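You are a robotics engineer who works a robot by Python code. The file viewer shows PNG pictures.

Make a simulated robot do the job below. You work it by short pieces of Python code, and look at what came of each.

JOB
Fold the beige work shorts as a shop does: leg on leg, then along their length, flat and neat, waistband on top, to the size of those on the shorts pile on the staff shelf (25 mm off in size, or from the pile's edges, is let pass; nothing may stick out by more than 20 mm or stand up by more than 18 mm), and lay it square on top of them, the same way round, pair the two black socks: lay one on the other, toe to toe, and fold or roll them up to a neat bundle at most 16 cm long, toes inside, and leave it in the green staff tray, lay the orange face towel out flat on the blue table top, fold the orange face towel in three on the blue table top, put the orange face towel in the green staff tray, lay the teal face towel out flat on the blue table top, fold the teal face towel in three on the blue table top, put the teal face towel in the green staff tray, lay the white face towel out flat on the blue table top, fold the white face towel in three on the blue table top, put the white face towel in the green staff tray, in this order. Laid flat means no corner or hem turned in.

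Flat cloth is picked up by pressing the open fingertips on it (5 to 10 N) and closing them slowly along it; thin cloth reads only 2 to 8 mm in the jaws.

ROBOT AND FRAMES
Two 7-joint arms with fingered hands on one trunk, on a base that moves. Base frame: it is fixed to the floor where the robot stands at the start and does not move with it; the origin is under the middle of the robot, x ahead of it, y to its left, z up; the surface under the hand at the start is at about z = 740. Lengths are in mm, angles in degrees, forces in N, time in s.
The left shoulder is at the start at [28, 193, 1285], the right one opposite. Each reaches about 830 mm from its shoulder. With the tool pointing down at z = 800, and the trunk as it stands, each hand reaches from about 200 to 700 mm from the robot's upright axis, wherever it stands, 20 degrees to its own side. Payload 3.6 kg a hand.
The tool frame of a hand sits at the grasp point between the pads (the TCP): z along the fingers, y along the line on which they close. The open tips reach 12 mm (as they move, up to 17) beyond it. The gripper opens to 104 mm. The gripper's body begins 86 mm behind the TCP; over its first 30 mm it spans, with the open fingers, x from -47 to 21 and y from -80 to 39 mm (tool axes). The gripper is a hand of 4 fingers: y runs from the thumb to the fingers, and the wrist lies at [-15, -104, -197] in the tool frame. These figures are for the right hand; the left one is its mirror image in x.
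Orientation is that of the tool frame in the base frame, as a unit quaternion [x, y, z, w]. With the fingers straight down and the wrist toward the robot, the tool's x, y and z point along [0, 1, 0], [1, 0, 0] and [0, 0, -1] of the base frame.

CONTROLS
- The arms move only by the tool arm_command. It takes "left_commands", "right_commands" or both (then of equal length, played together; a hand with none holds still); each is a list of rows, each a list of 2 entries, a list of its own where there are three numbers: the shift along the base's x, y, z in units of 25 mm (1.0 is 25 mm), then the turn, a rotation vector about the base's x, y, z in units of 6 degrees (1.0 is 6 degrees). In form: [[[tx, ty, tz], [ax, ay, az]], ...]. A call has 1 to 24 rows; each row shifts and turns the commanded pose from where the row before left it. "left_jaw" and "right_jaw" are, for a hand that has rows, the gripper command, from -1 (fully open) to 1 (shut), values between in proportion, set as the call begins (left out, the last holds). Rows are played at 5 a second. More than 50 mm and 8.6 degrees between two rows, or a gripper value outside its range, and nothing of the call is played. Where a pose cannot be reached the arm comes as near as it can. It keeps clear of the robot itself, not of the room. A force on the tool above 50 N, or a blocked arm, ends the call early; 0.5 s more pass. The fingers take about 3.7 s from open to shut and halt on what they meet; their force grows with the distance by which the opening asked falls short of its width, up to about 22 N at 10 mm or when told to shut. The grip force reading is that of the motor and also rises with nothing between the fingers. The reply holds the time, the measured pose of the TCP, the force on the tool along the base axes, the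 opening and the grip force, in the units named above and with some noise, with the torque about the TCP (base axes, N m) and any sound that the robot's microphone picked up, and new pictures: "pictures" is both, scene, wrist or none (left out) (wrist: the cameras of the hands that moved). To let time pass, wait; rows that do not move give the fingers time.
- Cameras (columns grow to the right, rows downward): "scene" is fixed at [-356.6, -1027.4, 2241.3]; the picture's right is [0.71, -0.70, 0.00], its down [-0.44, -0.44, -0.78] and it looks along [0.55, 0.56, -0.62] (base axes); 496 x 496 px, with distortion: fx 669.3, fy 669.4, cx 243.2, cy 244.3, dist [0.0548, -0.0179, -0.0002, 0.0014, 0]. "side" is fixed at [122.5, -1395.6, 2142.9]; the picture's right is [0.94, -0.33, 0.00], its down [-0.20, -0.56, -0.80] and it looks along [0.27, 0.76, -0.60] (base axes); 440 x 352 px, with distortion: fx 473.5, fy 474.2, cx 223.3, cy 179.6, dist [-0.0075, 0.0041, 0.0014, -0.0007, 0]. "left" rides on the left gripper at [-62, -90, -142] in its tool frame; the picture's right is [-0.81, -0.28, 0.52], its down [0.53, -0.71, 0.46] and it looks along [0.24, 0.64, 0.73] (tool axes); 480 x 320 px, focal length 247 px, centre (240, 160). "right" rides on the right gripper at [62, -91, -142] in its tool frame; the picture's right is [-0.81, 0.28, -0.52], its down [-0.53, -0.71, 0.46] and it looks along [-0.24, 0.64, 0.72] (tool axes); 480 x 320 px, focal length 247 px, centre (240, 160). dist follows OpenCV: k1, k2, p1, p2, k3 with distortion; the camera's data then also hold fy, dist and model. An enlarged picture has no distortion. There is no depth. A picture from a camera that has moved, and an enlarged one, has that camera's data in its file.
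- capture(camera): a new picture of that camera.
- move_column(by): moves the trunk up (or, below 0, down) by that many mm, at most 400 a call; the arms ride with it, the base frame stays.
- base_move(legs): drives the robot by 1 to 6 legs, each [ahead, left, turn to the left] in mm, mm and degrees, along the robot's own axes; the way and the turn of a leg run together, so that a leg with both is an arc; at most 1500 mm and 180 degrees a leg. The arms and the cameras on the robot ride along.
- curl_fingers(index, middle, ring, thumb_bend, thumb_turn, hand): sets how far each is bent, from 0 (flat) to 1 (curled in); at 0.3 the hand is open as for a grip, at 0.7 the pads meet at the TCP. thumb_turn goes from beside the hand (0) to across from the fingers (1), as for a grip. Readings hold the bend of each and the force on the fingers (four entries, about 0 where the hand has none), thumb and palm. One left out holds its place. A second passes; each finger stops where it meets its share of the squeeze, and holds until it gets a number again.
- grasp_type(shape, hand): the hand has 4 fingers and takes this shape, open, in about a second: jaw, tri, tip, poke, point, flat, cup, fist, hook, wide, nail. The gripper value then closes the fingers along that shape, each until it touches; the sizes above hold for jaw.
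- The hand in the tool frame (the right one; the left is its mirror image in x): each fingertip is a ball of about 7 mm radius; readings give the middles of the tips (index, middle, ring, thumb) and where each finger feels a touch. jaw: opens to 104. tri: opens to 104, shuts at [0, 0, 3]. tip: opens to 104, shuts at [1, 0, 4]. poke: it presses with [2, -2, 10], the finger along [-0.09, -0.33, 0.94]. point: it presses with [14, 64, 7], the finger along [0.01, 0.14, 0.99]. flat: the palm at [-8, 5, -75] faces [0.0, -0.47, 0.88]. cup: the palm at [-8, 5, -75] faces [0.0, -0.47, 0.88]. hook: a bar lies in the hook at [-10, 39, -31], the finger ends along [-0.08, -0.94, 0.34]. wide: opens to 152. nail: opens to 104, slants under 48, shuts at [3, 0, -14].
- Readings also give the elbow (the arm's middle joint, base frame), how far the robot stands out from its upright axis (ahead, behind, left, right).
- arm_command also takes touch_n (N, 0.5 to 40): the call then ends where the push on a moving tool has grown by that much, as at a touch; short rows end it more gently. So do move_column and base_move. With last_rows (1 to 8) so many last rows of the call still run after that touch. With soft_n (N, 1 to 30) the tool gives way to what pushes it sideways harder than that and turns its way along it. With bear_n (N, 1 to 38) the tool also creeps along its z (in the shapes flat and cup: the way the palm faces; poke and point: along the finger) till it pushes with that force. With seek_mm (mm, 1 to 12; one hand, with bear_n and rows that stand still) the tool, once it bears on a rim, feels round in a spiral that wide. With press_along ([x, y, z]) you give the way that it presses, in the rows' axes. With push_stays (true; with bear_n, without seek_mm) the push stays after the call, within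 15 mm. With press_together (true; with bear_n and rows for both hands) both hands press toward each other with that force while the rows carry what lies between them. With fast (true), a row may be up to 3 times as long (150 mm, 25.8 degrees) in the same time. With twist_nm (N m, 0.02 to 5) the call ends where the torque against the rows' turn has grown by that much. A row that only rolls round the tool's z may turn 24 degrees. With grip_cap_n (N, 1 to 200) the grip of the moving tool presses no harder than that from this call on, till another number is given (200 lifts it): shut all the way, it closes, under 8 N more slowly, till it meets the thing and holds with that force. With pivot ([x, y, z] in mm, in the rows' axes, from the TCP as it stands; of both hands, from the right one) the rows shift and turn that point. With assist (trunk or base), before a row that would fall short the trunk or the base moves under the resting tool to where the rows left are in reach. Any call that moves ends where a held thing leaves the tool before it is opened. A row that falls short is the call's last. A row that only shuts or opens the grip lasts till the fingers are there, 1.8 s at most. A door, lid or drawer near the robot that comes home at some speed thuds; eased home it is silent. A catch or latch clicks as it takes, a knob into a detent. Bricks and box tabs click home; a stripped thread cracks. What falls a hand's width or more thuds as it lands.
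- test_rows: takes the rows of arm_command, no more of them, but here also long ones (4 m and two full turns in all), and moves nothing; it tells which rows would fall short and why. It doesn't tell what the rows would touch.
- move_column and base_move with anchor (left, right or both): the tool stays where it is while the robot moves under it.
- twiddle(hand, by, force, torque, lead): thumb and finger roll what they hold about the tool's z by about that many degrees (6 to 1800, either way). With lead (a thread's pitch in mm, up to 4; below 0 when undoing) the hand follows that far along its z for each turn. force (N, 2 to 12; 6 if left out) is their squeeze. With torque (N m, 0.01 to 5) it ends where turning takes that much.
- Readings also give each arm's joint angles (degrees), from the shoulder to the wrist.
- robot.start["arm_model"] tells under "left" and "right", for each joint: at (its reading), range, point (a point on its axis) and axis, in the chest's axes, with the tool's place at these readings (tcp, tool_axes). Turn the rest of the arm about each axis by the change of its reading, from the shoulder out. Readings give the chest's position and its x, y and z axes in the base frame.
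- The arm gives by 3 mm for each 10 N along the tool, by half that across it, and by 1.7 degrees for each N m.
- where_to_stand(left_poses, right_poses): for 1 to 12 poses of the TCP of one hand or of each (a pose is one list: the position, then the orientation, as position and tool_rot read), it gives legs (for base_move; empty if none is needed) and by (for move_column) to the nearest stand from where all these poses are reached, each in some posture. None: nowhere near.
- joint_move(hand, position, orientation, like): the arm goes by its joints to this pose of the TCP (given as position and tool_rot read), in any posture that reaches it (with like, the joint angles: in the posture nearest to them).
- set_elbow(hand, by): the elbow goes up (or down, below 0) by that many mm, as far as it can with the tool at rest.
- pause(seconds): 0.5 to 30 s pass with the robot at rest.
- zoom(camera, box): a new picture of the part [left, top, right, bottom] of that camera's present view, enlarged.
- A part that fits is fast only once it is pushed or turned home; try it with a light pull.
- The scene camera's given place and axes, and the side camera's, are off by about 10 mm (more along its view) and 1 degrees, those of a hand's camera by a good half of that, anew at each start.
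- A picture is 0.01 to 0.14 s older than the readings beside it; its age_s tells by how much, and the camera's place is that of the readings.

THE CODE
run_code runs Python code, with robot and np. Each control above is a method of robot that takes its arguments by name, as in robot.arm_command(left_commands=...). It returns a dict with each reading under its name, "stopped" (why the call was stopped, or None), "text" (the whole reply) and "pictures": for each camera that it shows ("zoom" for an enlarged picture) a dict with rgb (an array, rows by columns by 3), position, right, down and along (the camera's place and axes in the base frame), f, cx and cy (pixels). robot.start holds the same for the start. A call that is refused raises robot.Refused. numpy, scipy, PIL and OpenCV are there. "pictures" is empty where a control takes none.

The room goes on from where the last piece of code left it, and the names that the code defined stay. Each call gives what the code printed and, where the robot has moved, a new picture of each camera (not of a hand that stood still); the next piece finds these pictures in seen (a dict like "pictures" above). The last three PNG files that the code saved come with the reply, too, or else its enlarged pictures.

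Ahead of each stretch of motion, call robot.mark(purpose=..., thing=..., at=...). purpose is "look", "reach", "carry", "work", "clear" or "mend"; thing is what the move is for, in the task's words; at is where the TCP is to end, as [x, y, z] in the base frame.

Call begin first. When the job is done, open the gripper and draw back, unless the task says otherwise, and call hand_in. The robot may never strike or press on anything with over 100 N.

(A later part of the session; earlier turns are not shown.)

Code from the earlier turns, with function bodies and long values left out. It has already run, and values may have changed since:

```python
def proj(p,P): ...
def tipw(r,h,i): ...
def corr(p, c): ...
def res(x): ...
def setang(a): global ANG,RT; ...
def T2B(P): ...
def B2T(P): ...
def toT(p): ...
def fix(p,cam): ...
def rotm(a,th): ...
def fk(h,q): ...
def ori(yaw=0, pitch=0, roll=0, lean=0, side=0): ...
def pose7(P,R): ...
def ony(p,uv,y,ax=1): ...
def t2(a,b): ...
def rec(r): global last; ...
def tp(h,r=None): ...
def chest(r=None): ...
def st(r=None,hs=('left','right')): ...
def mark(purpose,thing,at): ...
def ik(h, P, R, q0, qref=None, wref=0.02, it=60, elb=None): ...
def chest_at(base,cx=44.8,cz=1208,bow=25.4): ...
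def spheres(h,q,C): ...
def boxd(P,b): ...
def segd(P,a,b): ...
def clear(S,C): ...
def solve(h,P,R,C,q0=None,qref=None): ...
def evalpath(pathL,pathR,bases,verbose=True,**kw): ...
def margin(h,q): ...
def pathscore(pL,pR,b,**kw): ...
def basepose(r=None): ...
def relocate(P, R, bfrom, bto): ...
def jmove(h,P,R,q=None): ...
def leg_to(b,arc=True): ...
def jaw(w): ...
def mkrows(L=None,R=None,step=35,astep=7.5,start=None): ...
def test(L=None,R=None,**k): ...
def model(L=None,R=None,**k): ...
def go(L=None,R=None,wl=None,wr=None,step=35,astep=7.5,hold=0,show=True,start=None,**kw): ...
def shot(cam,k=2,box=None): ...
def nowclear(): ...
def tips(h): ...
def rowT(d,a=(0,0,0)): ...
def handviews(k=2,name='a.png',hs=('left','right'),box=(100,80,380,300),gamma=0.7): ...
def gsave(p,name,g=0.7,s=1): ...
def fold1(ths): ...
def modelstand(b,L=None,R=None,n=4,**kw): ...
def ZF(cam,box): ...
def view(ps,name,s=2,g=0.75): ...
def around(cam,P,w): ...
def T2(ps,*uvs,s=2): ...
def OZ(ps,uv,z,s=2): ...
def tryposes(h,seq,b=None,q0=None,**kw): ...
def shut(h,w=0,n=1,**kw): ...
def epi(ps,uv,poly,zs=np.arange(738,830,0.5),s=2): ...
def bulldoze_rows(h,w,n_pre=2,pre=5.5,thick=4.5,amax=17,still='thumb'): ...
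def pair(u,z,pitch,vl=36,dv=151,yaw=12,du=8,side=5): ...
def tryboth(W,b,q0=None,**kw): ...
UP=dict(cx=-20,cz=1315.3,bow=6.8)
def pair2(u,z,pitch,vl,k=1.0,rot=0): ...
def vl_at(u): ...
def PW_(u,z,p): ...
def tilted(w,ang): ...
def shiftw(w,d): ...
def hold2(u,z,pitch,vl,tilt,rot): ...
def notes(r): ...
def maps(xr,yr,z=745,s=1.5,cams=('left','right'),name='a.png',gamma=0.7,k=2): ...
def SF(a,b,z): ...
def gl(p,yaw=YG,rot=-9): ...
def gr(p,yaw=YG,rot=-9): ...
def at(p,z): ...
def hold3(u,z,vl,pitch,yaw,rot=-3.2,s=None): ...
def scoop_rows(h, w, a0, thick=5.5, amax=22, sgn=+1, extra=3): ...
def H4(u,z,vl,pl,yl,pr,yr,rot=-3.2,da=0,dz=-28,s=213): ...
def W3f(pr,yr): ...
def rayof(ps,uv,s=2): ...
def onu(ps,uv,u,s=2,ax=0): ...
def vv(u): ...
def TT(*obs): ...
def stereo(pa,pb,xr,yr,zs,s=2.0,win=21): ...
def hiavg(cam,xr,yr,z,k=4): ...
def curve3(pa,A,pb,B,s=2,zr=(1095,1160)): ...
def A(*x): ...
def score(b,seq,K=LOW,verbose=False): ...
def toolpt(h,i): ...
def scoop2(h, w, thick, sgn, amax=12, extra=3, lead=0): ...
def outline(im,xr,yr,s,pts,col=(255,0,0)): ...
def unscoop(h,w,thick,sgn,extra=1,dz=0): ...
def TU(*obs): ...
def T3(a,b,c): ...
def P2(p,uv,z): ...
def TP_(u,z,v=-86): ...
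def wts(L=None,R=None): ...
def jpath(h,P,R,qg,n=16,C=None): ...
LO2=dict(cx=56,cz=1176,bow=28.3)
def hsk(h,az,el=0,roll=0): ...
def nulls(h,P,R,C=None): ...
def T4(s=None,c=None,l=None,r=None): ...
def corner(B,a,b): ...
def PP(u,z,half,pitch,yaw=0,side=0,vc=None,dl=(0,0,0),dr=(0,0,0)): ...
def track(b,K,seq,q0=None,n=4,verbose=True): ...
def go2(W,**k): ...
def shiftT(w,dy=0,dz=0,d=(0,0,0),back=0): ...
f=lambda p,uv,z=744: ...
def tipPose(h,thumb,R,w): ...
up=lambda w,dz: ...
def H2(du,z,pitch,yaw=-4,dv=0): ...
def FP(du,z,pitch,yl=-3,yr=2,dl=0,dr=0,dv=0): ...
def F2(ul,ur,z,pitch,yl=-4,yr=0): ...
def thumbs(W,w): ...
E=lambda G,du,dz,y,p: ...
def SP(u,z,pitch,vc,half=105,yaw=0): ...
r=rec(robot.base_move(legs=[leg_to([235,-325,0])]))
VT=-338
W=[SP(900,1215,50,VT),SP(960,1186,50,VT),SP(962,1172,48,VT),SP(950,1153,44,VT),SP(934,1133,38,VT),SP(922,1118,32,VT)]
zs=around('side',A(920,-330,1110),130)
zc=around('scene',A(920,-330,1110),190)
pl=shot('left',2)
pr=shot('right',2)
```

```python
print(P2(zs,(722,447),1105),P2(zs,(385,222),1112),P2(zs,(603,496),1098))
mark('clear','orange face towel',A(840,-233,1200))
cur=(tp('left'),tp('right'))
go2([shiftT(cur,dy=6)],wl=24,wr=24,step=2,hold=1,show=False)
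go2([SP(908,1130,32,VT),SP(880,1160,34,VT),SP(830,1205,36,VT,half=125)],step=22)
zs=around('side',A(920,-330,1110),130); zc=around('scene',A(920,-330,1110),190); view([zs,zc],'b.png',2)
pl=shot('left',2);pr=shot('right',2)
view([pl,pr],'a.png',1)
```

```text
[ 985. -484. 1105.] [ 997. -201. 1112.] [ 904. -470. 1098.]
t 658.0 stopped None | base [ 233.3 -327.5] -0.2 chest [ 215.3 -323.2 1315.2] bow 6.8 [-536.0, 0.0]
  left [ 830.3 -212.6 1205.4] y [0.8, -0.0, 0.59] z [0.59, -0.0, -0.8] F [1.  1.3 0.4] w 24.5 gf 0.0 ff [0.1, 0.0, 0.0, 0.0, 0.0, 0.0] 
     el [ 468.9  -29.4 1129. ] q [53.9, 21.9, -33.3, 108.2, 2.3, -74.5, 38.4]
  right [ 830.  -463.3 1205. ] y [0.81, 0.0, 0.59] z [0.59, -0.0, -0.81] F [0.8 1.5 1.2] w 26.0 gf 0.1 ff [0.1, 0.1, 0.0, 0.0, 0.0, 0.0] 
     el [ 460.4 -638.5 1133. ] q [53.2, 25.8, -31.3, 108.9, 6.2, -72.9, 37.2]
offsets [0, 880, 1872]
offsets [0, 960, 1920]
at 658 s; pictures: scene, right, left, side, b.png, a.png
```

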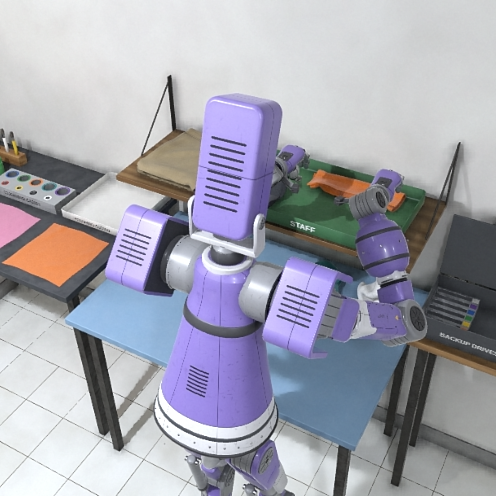

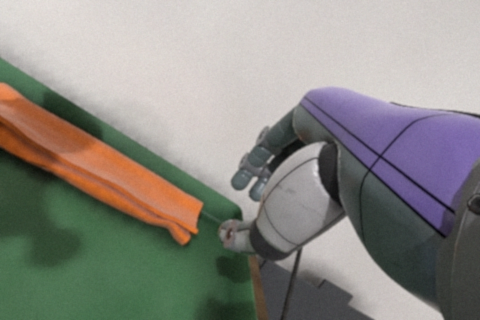

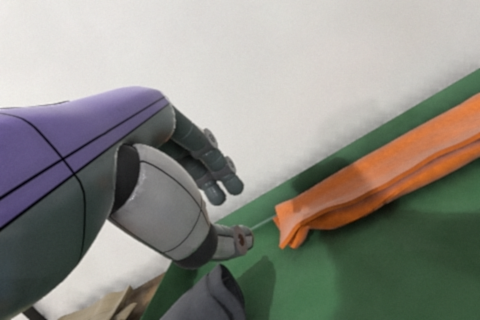

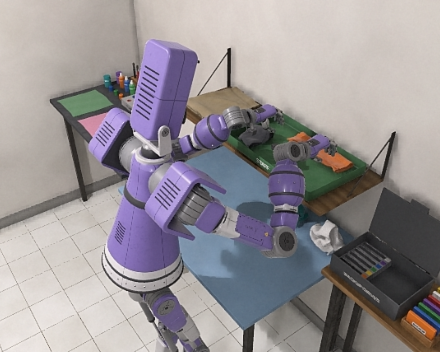

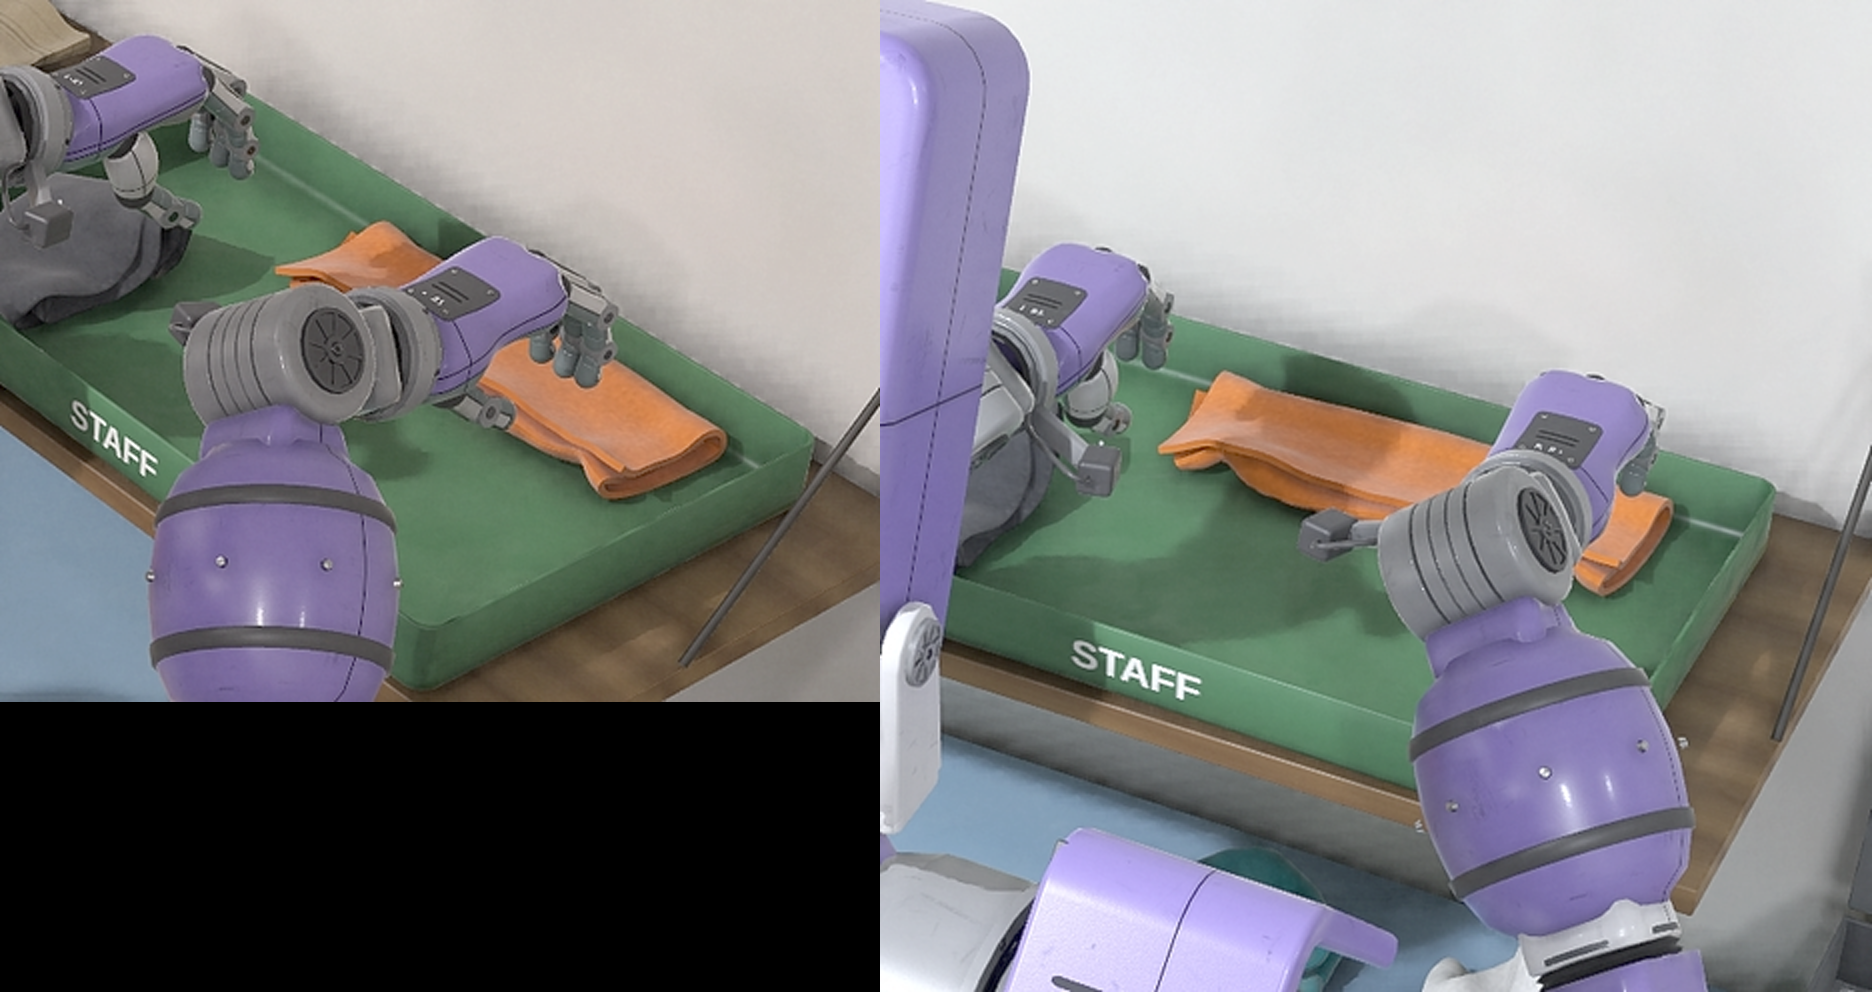

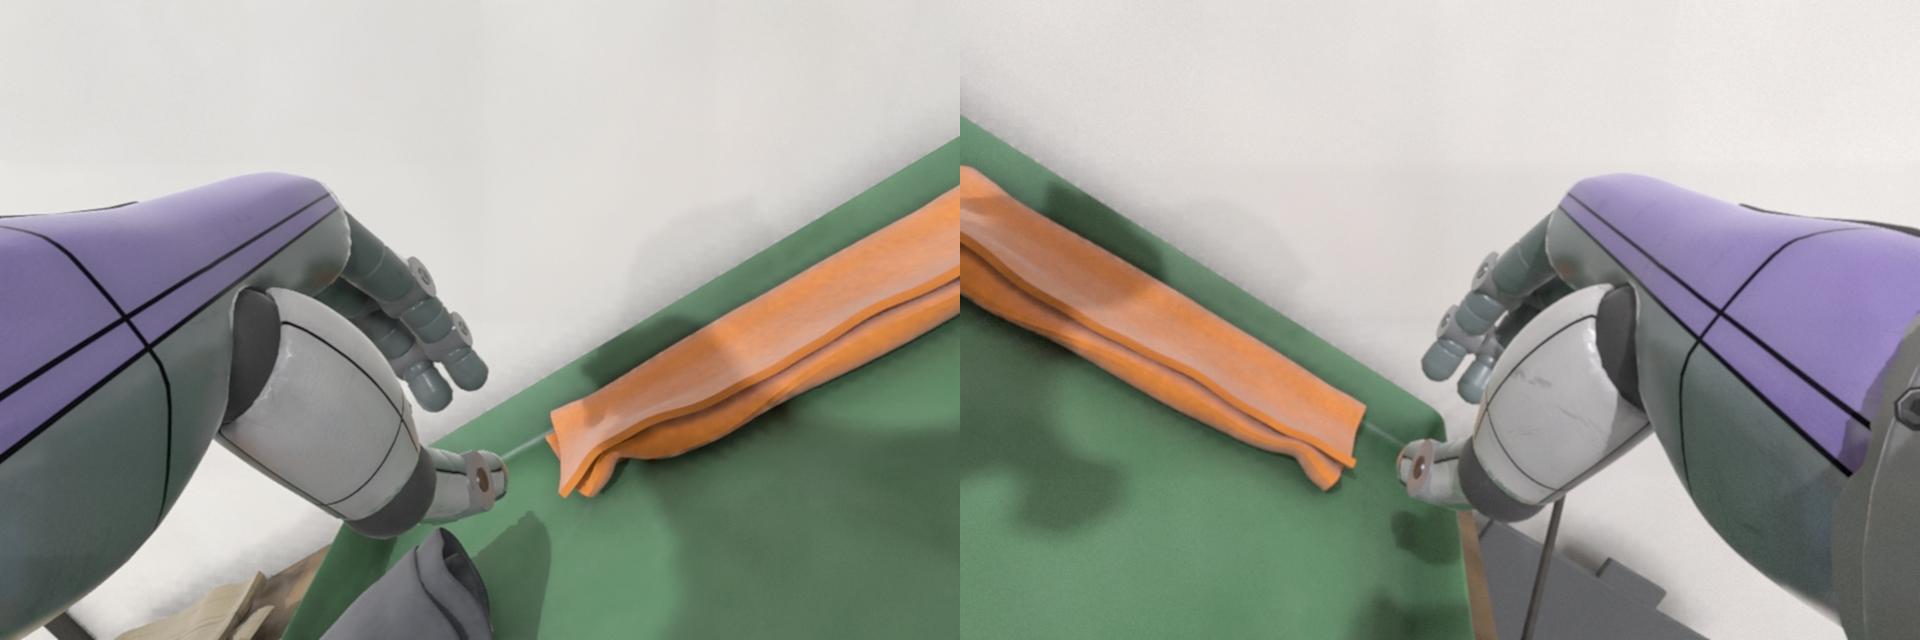

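```python
b=(233,-327,0)
for half,yaw,p in [(260,0,36),(300,10,36),(330,20,36),(380,25,30),(330,35,36),(300,25,45)]:
    seq=[SP(830,1205,36,-327,125),SP(735,1205,p,-327,(125+half)/2+30,yaw*.6),SP(672,1160,p,-327,half,yaw),SP(655,1060,p,-327,half,yaw),SP(650,960,p,-327,half*.9,yaw*.6)]
    print(half,yaw,p,score(b,seq,UP))
```

```text
260 0 36 {'e': 0, 'env': 97, 'body': 94, 'jm': 3, 'arms': 74}
300 10 36 {'e': 0, 'env': 97, 'body': 94, 'jm': 4, 'arms': 74}
330 20 36 {'e': 0, 'env': 97, 'body': 95, 'jm': 5, 'arms': 74}
380 25 30 {'e': 0, 'env': 97, 'body': 120, 'jm': 10, 'arms': 74}
330 35 36 {'e': 0, 'env': 94, 'body': 98, 'jm': 7, 'arms': 74}
300 25 45 {'e': 0, 'env': 97, 'body': 92, 'jm': 3, 'arms': 74}
at 658 s; pictures: none, as the robot has not moved
```

```python
WL=[(A(740,-75,1205),ori(10,pitch=32)),(A(672,10,1160),ori(18,pitch=28)),(A(655,10,1060),ori(15,pitch=30)),(A(660,-70,985),ori(0,pitch=36))]
WR=[(A(735,-575,1205),ori(-10,pitch=32)),(A(665,-660,1160),ori(-18,pitch=28)),(A(645,-665,1060),ori(-15,pitch=30)),(A(640,-600,1000),ori(8,pitch=34))]
print(score(b,list(zip(WL,WR)),UP,True))
_=test(WL,WR)
seq=[((WL[-1][0]-A(0,0,135),WL[-1][1]),(WR[-1][0]-A(0,0,135),WR[-1][1])),((A(880,-230,790),ori(0,pitch=35)),(WR[-1][0]-A(0,0,135),WR[-1][1]))]
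print(score(b,seq,LO2,True))
```

```text
l e0 [46, 50, -27, 128, 16, -83, 51] ('tray', 7, 114) b174 | r e0 [46, 50, -27, 129, 16, -84, 51] ('tray', 7, 121) b170 | arms 273
l e0 [19, 67, -8, 136, 20, -78, 62] ('tray', 7, 119) b154 | r e0 [17, 64, -5, 138, 19, -80, 59] ('shelf', 7, 154) b148 | arms 409
l e0 [-6, 50, 2, 133, 2, -61, 54] ('tray', 7, 100) b128 | r e0 [-8, 48, 5, 135, 2, -61, 51] ('shelf', 7, 122) b121 | arms 426
l e0 [-8, 45, -13, 124, -18, -38, 60] ('shelf', 7, 98) b109 | r e0 [-16, 54, -3, 127, -3, -29, 53] ('shelf', 7, 115) b124 | arms 377
{'e': 0, 'env': 98, 'body': 109, 'jm': 6, 'arms': 273}
test 15 every row is in reach
left fingertips at the last pose, as now bent (base frame): [[670.0, 125.0, 993.0], [666.0, 141.0, 993.0], [659.0, 157.0, 996.0], [637.0, 121.0, 971.0]]
right fingertips at the last pose, as now bent (base frame): [[801.0, -373.0, 1007.0], [808.0, -389.0, 1007.0], [813.0, -404.0, 1011.0], [774.0, -393.0, 986.0]]
l e0 [-6, 38, 1, 136, -17, -34, 52] ('table', 4, 133) b100 | r e0 [-16, 46, 13, 138, 0, -25, 44] ('table', 7, 155) b111 | arms 377
l e0 [50, 17, -38, 88, -29, -42, 60] ('table', 4, 76) b166 | r e0 [-16, 46, 13, 138, 0, -25, 44] ('table', 7, 155) b111 | arms 278
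{'e': 0, 'env': 76, 'body': 100, 'jm': 6, 'arms': 278}
at 658 s; pictures: scene, side
```

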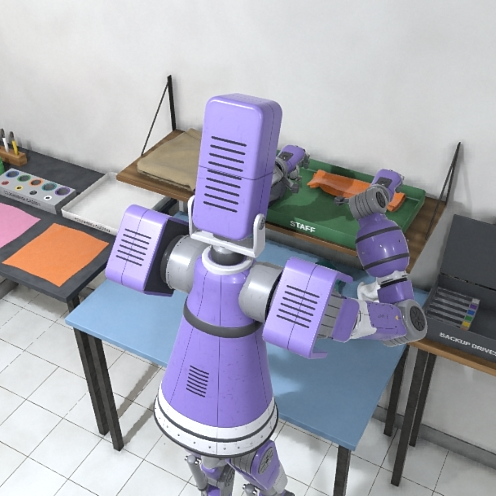

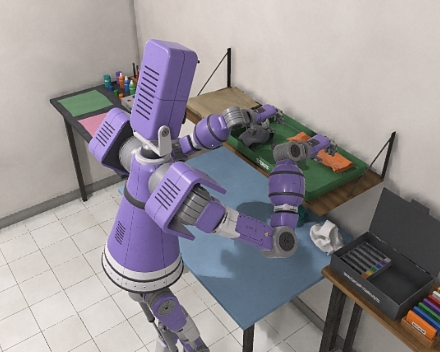

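```python
WL=[(A(735,-75,1208),ori(10,pitch=32)),(A(662,15,1170),ori(18,pitch=28)),(A(648,15,1060),ori(15,pitch=30)),(A(668,-80,995),ori(0,pitch=36))]
WR=[(A(735,-575,1205),ori(-10,pitch=32)),(A(660,-665,1165),ori(-18,pitch=28)),(A(645,-665,1060),ori(-15,pitch=30)),(A(660,-590,1010),ori(8,pitch=34))]
mark('reach','teal face towel',A(668,-80,860))
r=go(WL,WR,wl=40,wr=40,step=42)
if not r['stopped']:
    r=rec(robot.move_column(by=-135)); print(notes(r)); st()
TC=A(915,-255,780)
pl=around('left',TC,150); pr=around('right',TC,150); ps=around('side',TC,60); pc=around('scene',TC,85)
view([pl,pr],'a.png',2,0.65); view([ps,pc],'b.png',2,0.65)
```

```text
t 661.1 stopped None | base [ 233.3 -327.5] -0.2 chest [ 215.4 -323.  1315.1] bow 6.9 [-536.0, 0.0]
  left [667.3 -81.6 994.7] y [0.81, -0.0, 0.58] z [0.58, 0.0, -0.81] F [0.7 1.3 0.7] w 39.7 gf 0.0 ff [0.1, 0.1, 0.1, 0.0, 0.0, 0.1] 
     el [ 203.5   46.5 1056. ] q [-6.7, 35.2, -8.0, 126.0, -9.2, -39.4, 42.6]
  right [ 659.1 -590.1 1010.2] y [0.82, 0.11, 0.56] z [0.56, 0.08, -0.83] F [1.  0.8 1.1] w 40.7 gf 0.1 ff [0.0, 0.0, 0.1, 0.0, 0.0, 0.1] 
     el [ 201.6 -749.7 1107. ] q [-10.4, 48.9, -3.0, 125.8, 6.3, -31.3, 41.1]
[]
t 663.3 stopped None | base [ 233.4 -327.6] -0.2 chest [ 285.4 -323.2 1177.3] bow 28.2 [-401.0, 135.0]
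  left [668.3 -80.3 860.8] y [0.81, -0.0, 0.59] z [0.59, 0.0, -0.81] F [0.9 0.8 0.6] w 39.7 gf 0.1 ff [0.1, 0.0, 0.0, 0.0, 0.0, 0.0] 
     el [190.9  -5.  904. ] q [-0.8, 23.2, 4.5, 137.4, -0.5, -36.7, 24.0]
  right [ 660.  -589.7  875.8] y [0.82, 0.12, 0.56] z [0.55, 0.08, -0.83] F [0.8 0.6 1. ] w 40.7 gf 0.1 ff [0.0, 0.0, 0.0, 0.0, 0.0, 0.0] 
     el [ 192.4 -721.8  959. ] q [-6.5, 40.2, 11.8, 136.9, 14.6, -30.7, 26.9]
offsets [0, 960, 1920]
offsets [0, 880, 1872]
at 663 s; pictures: scene, right, left, side, a.png, b.png
```

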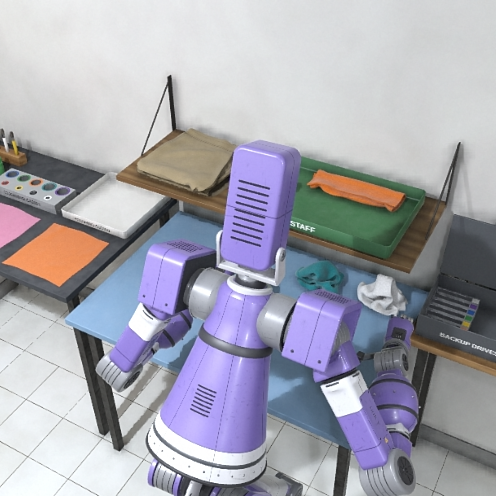

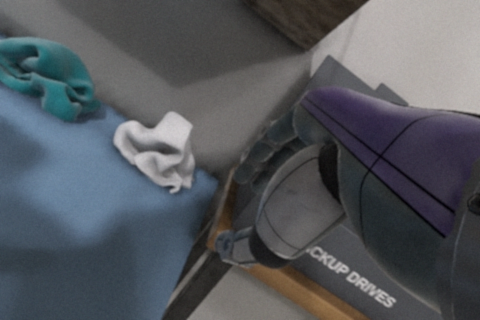

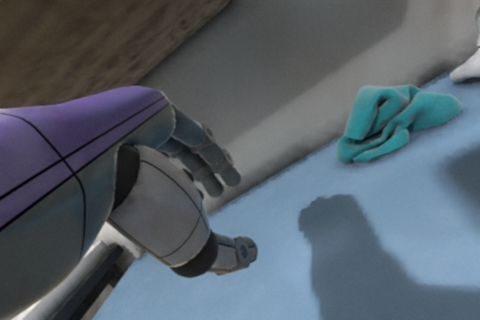

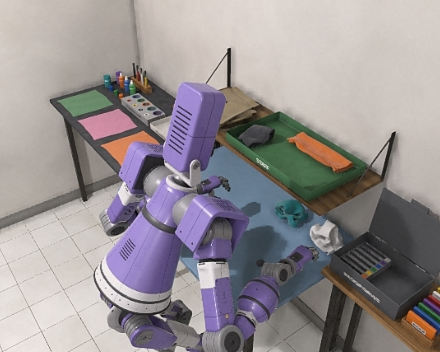

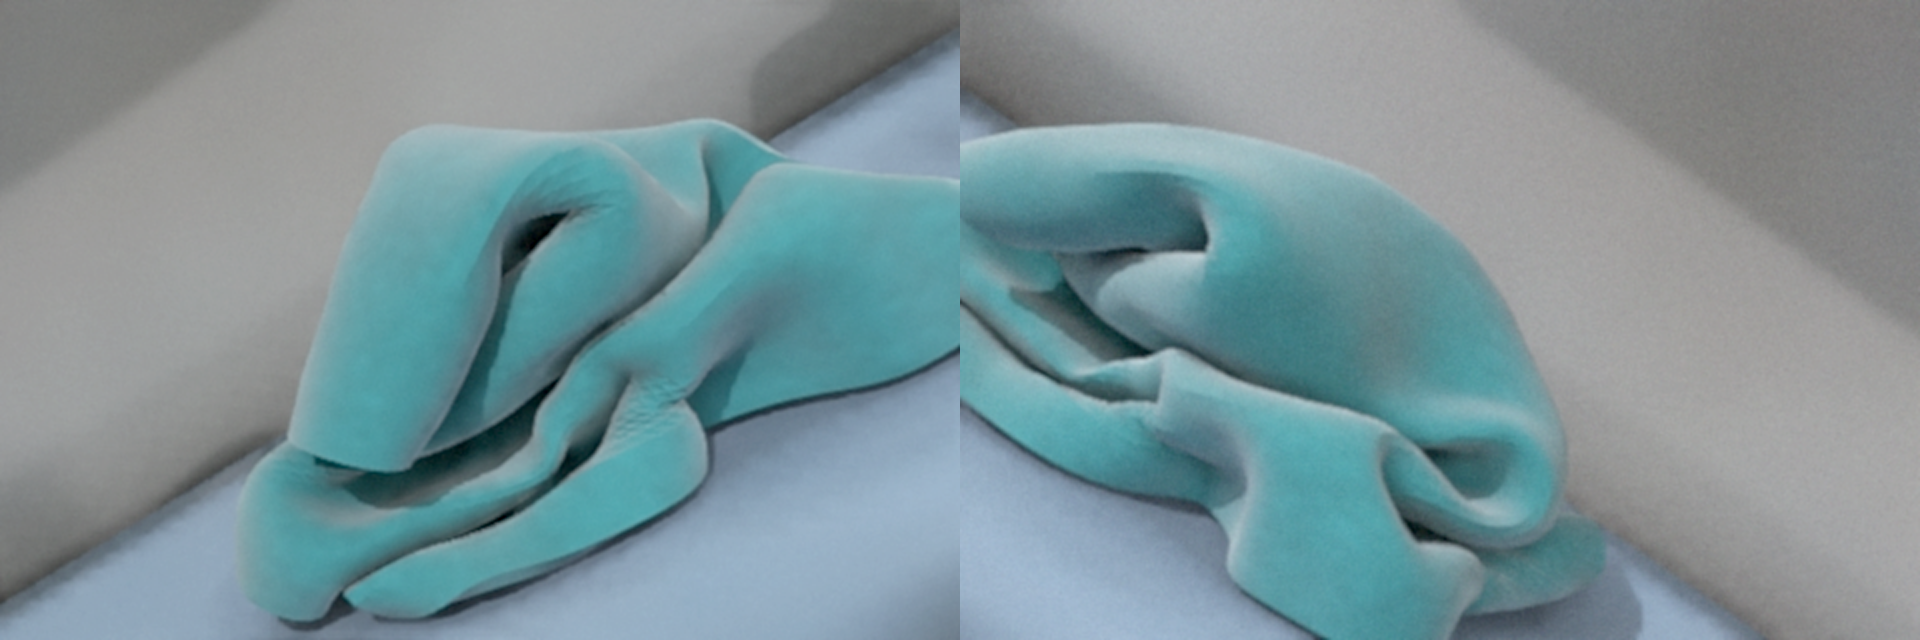

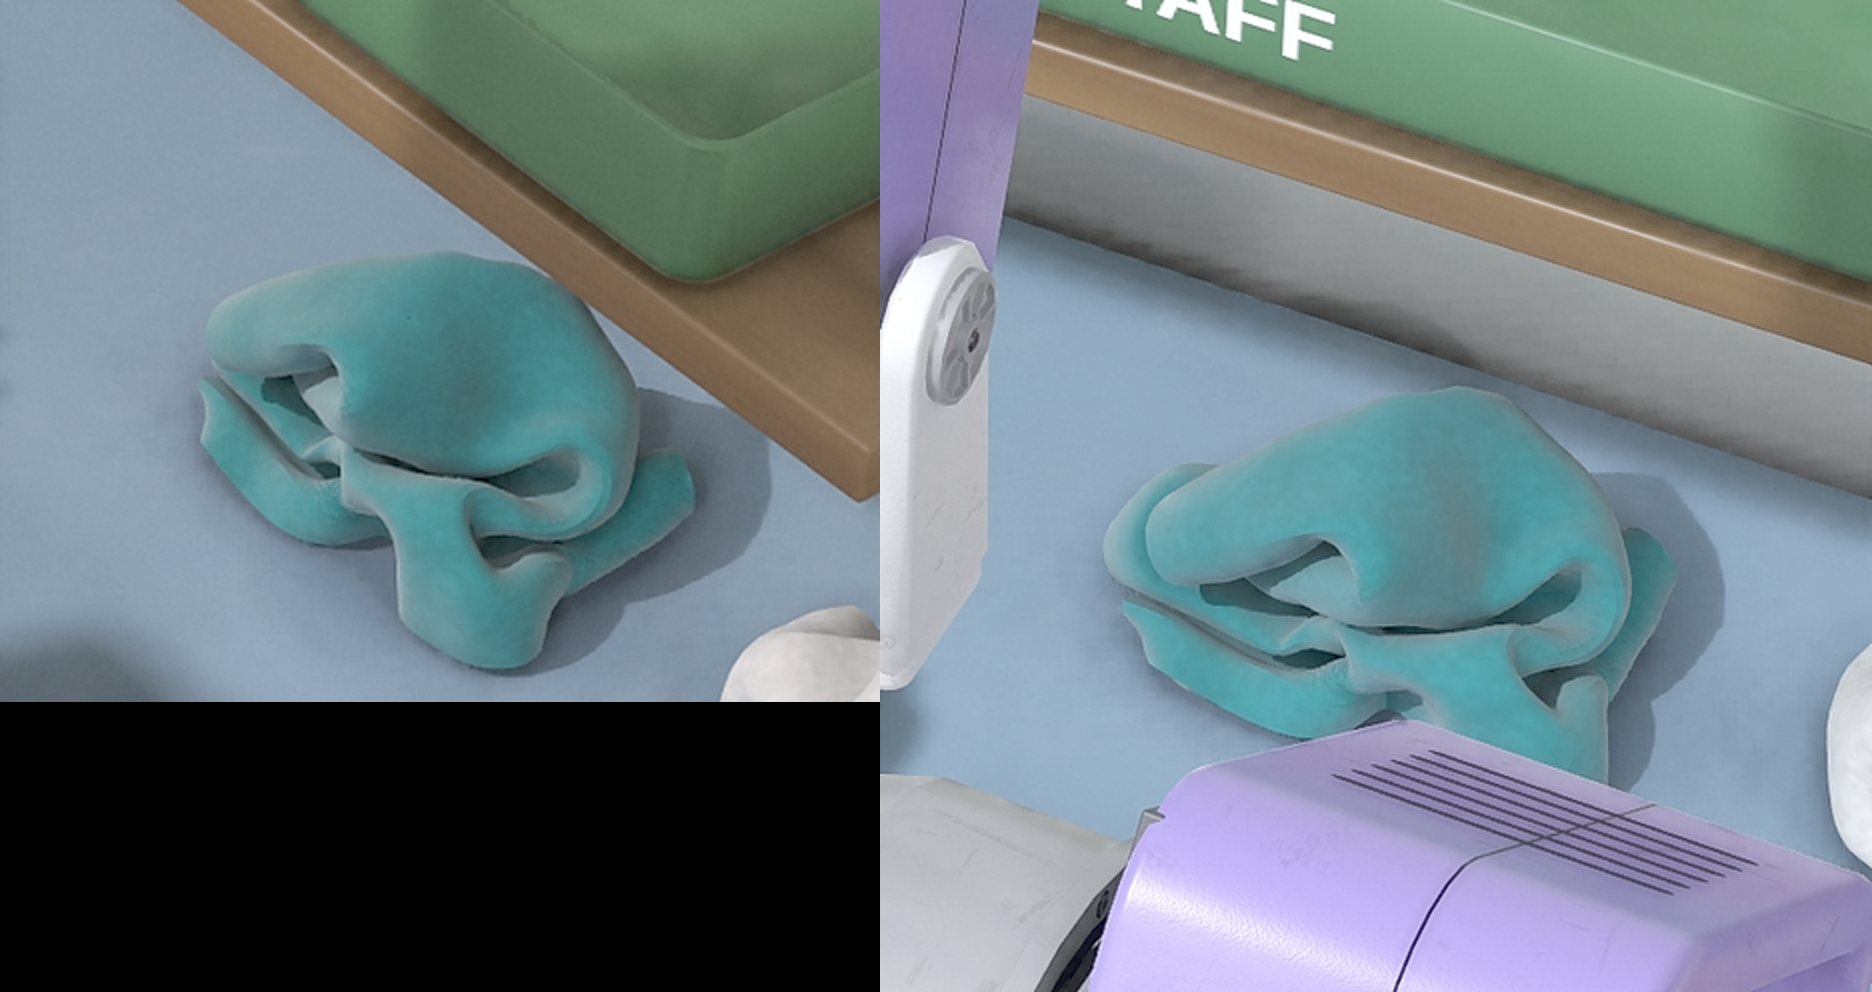

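```python
print('low tip',T4(s=(204,378),c=(1124-880,598),l=(345,595)))
print('low end2',T4(s=(203,438),c=(1150-880,662),l=(430,613)))
print('top end',T4(s=(213,352),c=(1170-880,582),l=(408,468)))
print('top end2',T4(s=(225,300),c=(1170-880,490),l=(290,440)))
X=T4(s=(204,378),c=(1124-880,598),l=(345,595))[0]
z1=around('left',X+A(0,-10,15),80); z2=around('scene',X,60); z3=around('right',X,80); z4=around('side',X,45)
view([z1,z3],'a.png',2,0.6); view([z4,z2],'b.png',2,0.6)
```

```text
low tip (array([ 875.8, -192.2,  751.7]), array([1.7, 1.7, 3.1]))
low end2 (array([ 865.6, -204.8,  741.5]), array([1.9, 2.3, 4.2]))
top end (array([ 859. , -212.8,  780.4]), array([1.7, 2.2, 0.6]))
top end2 (array([ 877.4, -200.8,  791. ]), array([4.5, 3.3, 3.5]))
offsets [0, 960, 1920]
offsets [0, 880, 1872]
at 663 s; pictures: a.png, b.png
```

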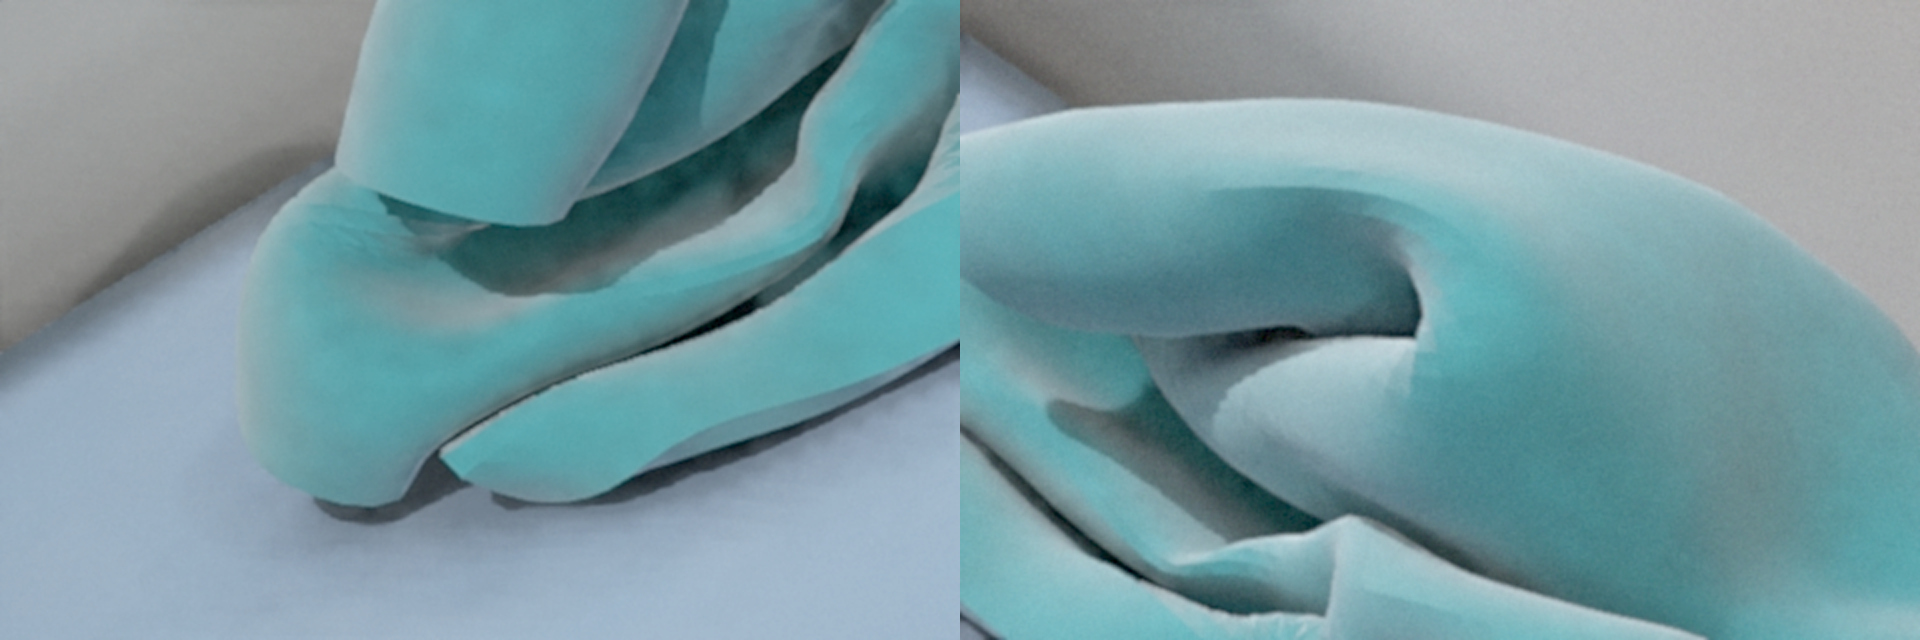

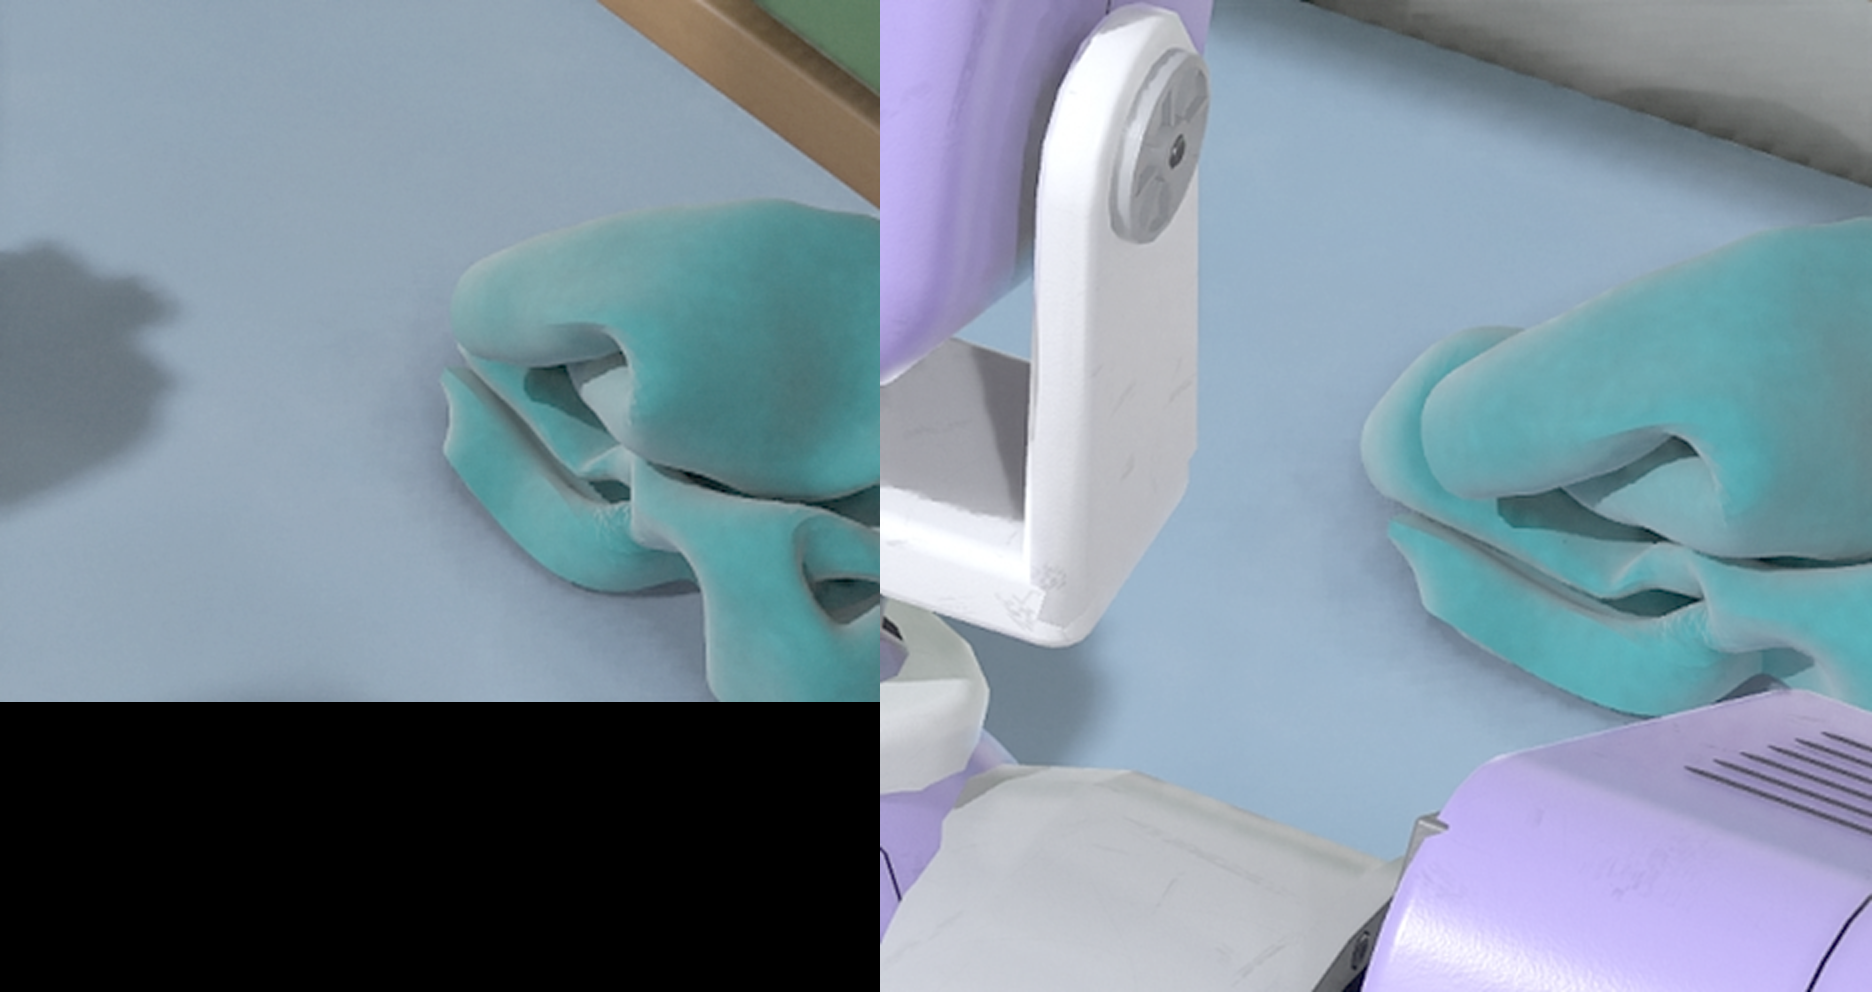

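```python
G=(A(874,-217,787),ori(25,pitch=24))
pre=(G[0]-G[1].apply([0,0,55]),G[1])
Rr=tp('right')
seq=[(tp('left'),Rr),((A(780,-170,855),ori(15,pitch=30)),Rr),(pre,Rr),(G,Rr)]
print(score(b,seq,LO2,True)); print(pre[0])
_=test([w[0] for w in seq[1:]],None)
```

```text
l e0 [-2, 41, -3, 138, -18, -39, 53] ('table', 4, 138) b104 | r e0 [-9, 49, 9, 138, 0, -30, 46] ('shelf', 7, 138) b119 | arms 357
l e0 [40, 25, -35, 120, -27, -74, 57] ('shelf', 6, 88) b155 | r e0 [-9, 49, 9, 138, 0, -30, 46] ('shelf', 7, 138) b119 | arms 269
l e0 [57, 10, -41, 94, -29, -82, 63] ('shelf', 5, 41) b163 | r e0 [-9, 49, 9, 138, 1, -30, 46] ('shelf', 7, 138) b119 | arms 219
l e0 [58, 9, -42, 82, -30, -73, 69] ('shelf', 5, 89) b162 | r e0 [-9, 49, 9, 138, 1, -30, 46] ('shelf', 7, 138) b119 | arms 237
{'e': 0, 'env': 41, 'body': 104, 'jm': 6, 'arms': 219}
[ 853.7 -226.5  837.2]
test 9 every row is in reach
left fingertips at the last pose, as now bent (base frame): [[922.0, 61.0, 793.0], [911.0, 73.0, 793.0], [899.0, 86.0, 797.0], [881.0, 31.0, 772.0]]
at 663 s; pictures: scene, side
```

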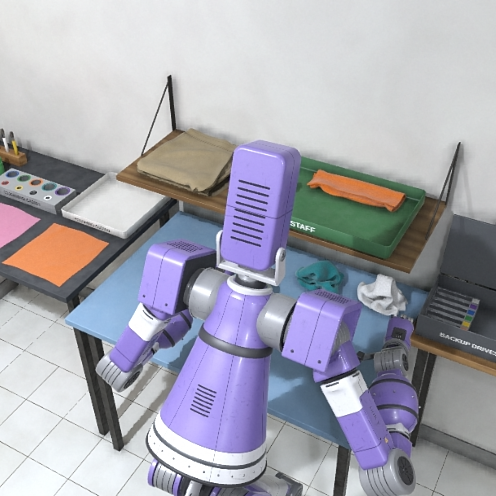

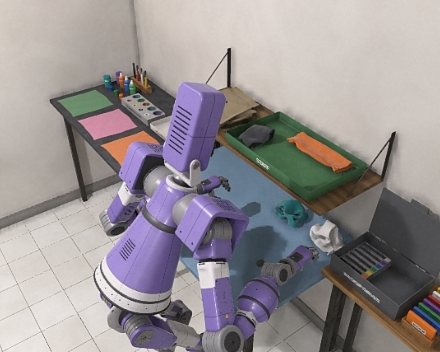

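```python
G=(A(874,-217,787),ori(24,pitch=30))
pre=(G[0]-G[1].apply([0,0,36]),G[1])
mark('reach','teal face towel',G[0])
go(L=[(A(775,-165,845),ori(14,pitch=33)),pre],wl=44,step=36)
pl2=around('left',G[0],220)
ps=around('side',G[0],60); pc=around('scene',G[0],85)
view([pl2],'a.png',2,0.65); view([ps,pc],'b.png',2,0.65)
print(proj(pl2,G[0])*2, tips('left').round())
```

```text
t 665.3 stopped None | base [ 233.3 -327.5] -0.2 chest [ 284.8 -323.  1177.6] bow 28.1 [-401.0, 135.0]
  left [ 857.2 -224.4  817. ] y [0.79, 0.36, 0.5] z [0.46, 0.2, -0.87] F [0.6 0.3 0.2] w 43.3 gf 0.1 ff [0.1, 0.0, 0.1, 0.0, 0.1, 0.0] 
     el [ 439.2 -133.2  886. ] q [49.4, 2.5, -32.9, 89.0, -43.3, -68.9, 61.9]
offsets [0, 960]
offsets [0, 880, 1872]
[483.7 321.8] [[ 885. -218.  828.]
 [ 877. -204.  829.]
 [ 869. -188.  832.]
 [ 836. -234.  799.]]
at 665 s; pictures: scene, left, side, a.png, b.png
```

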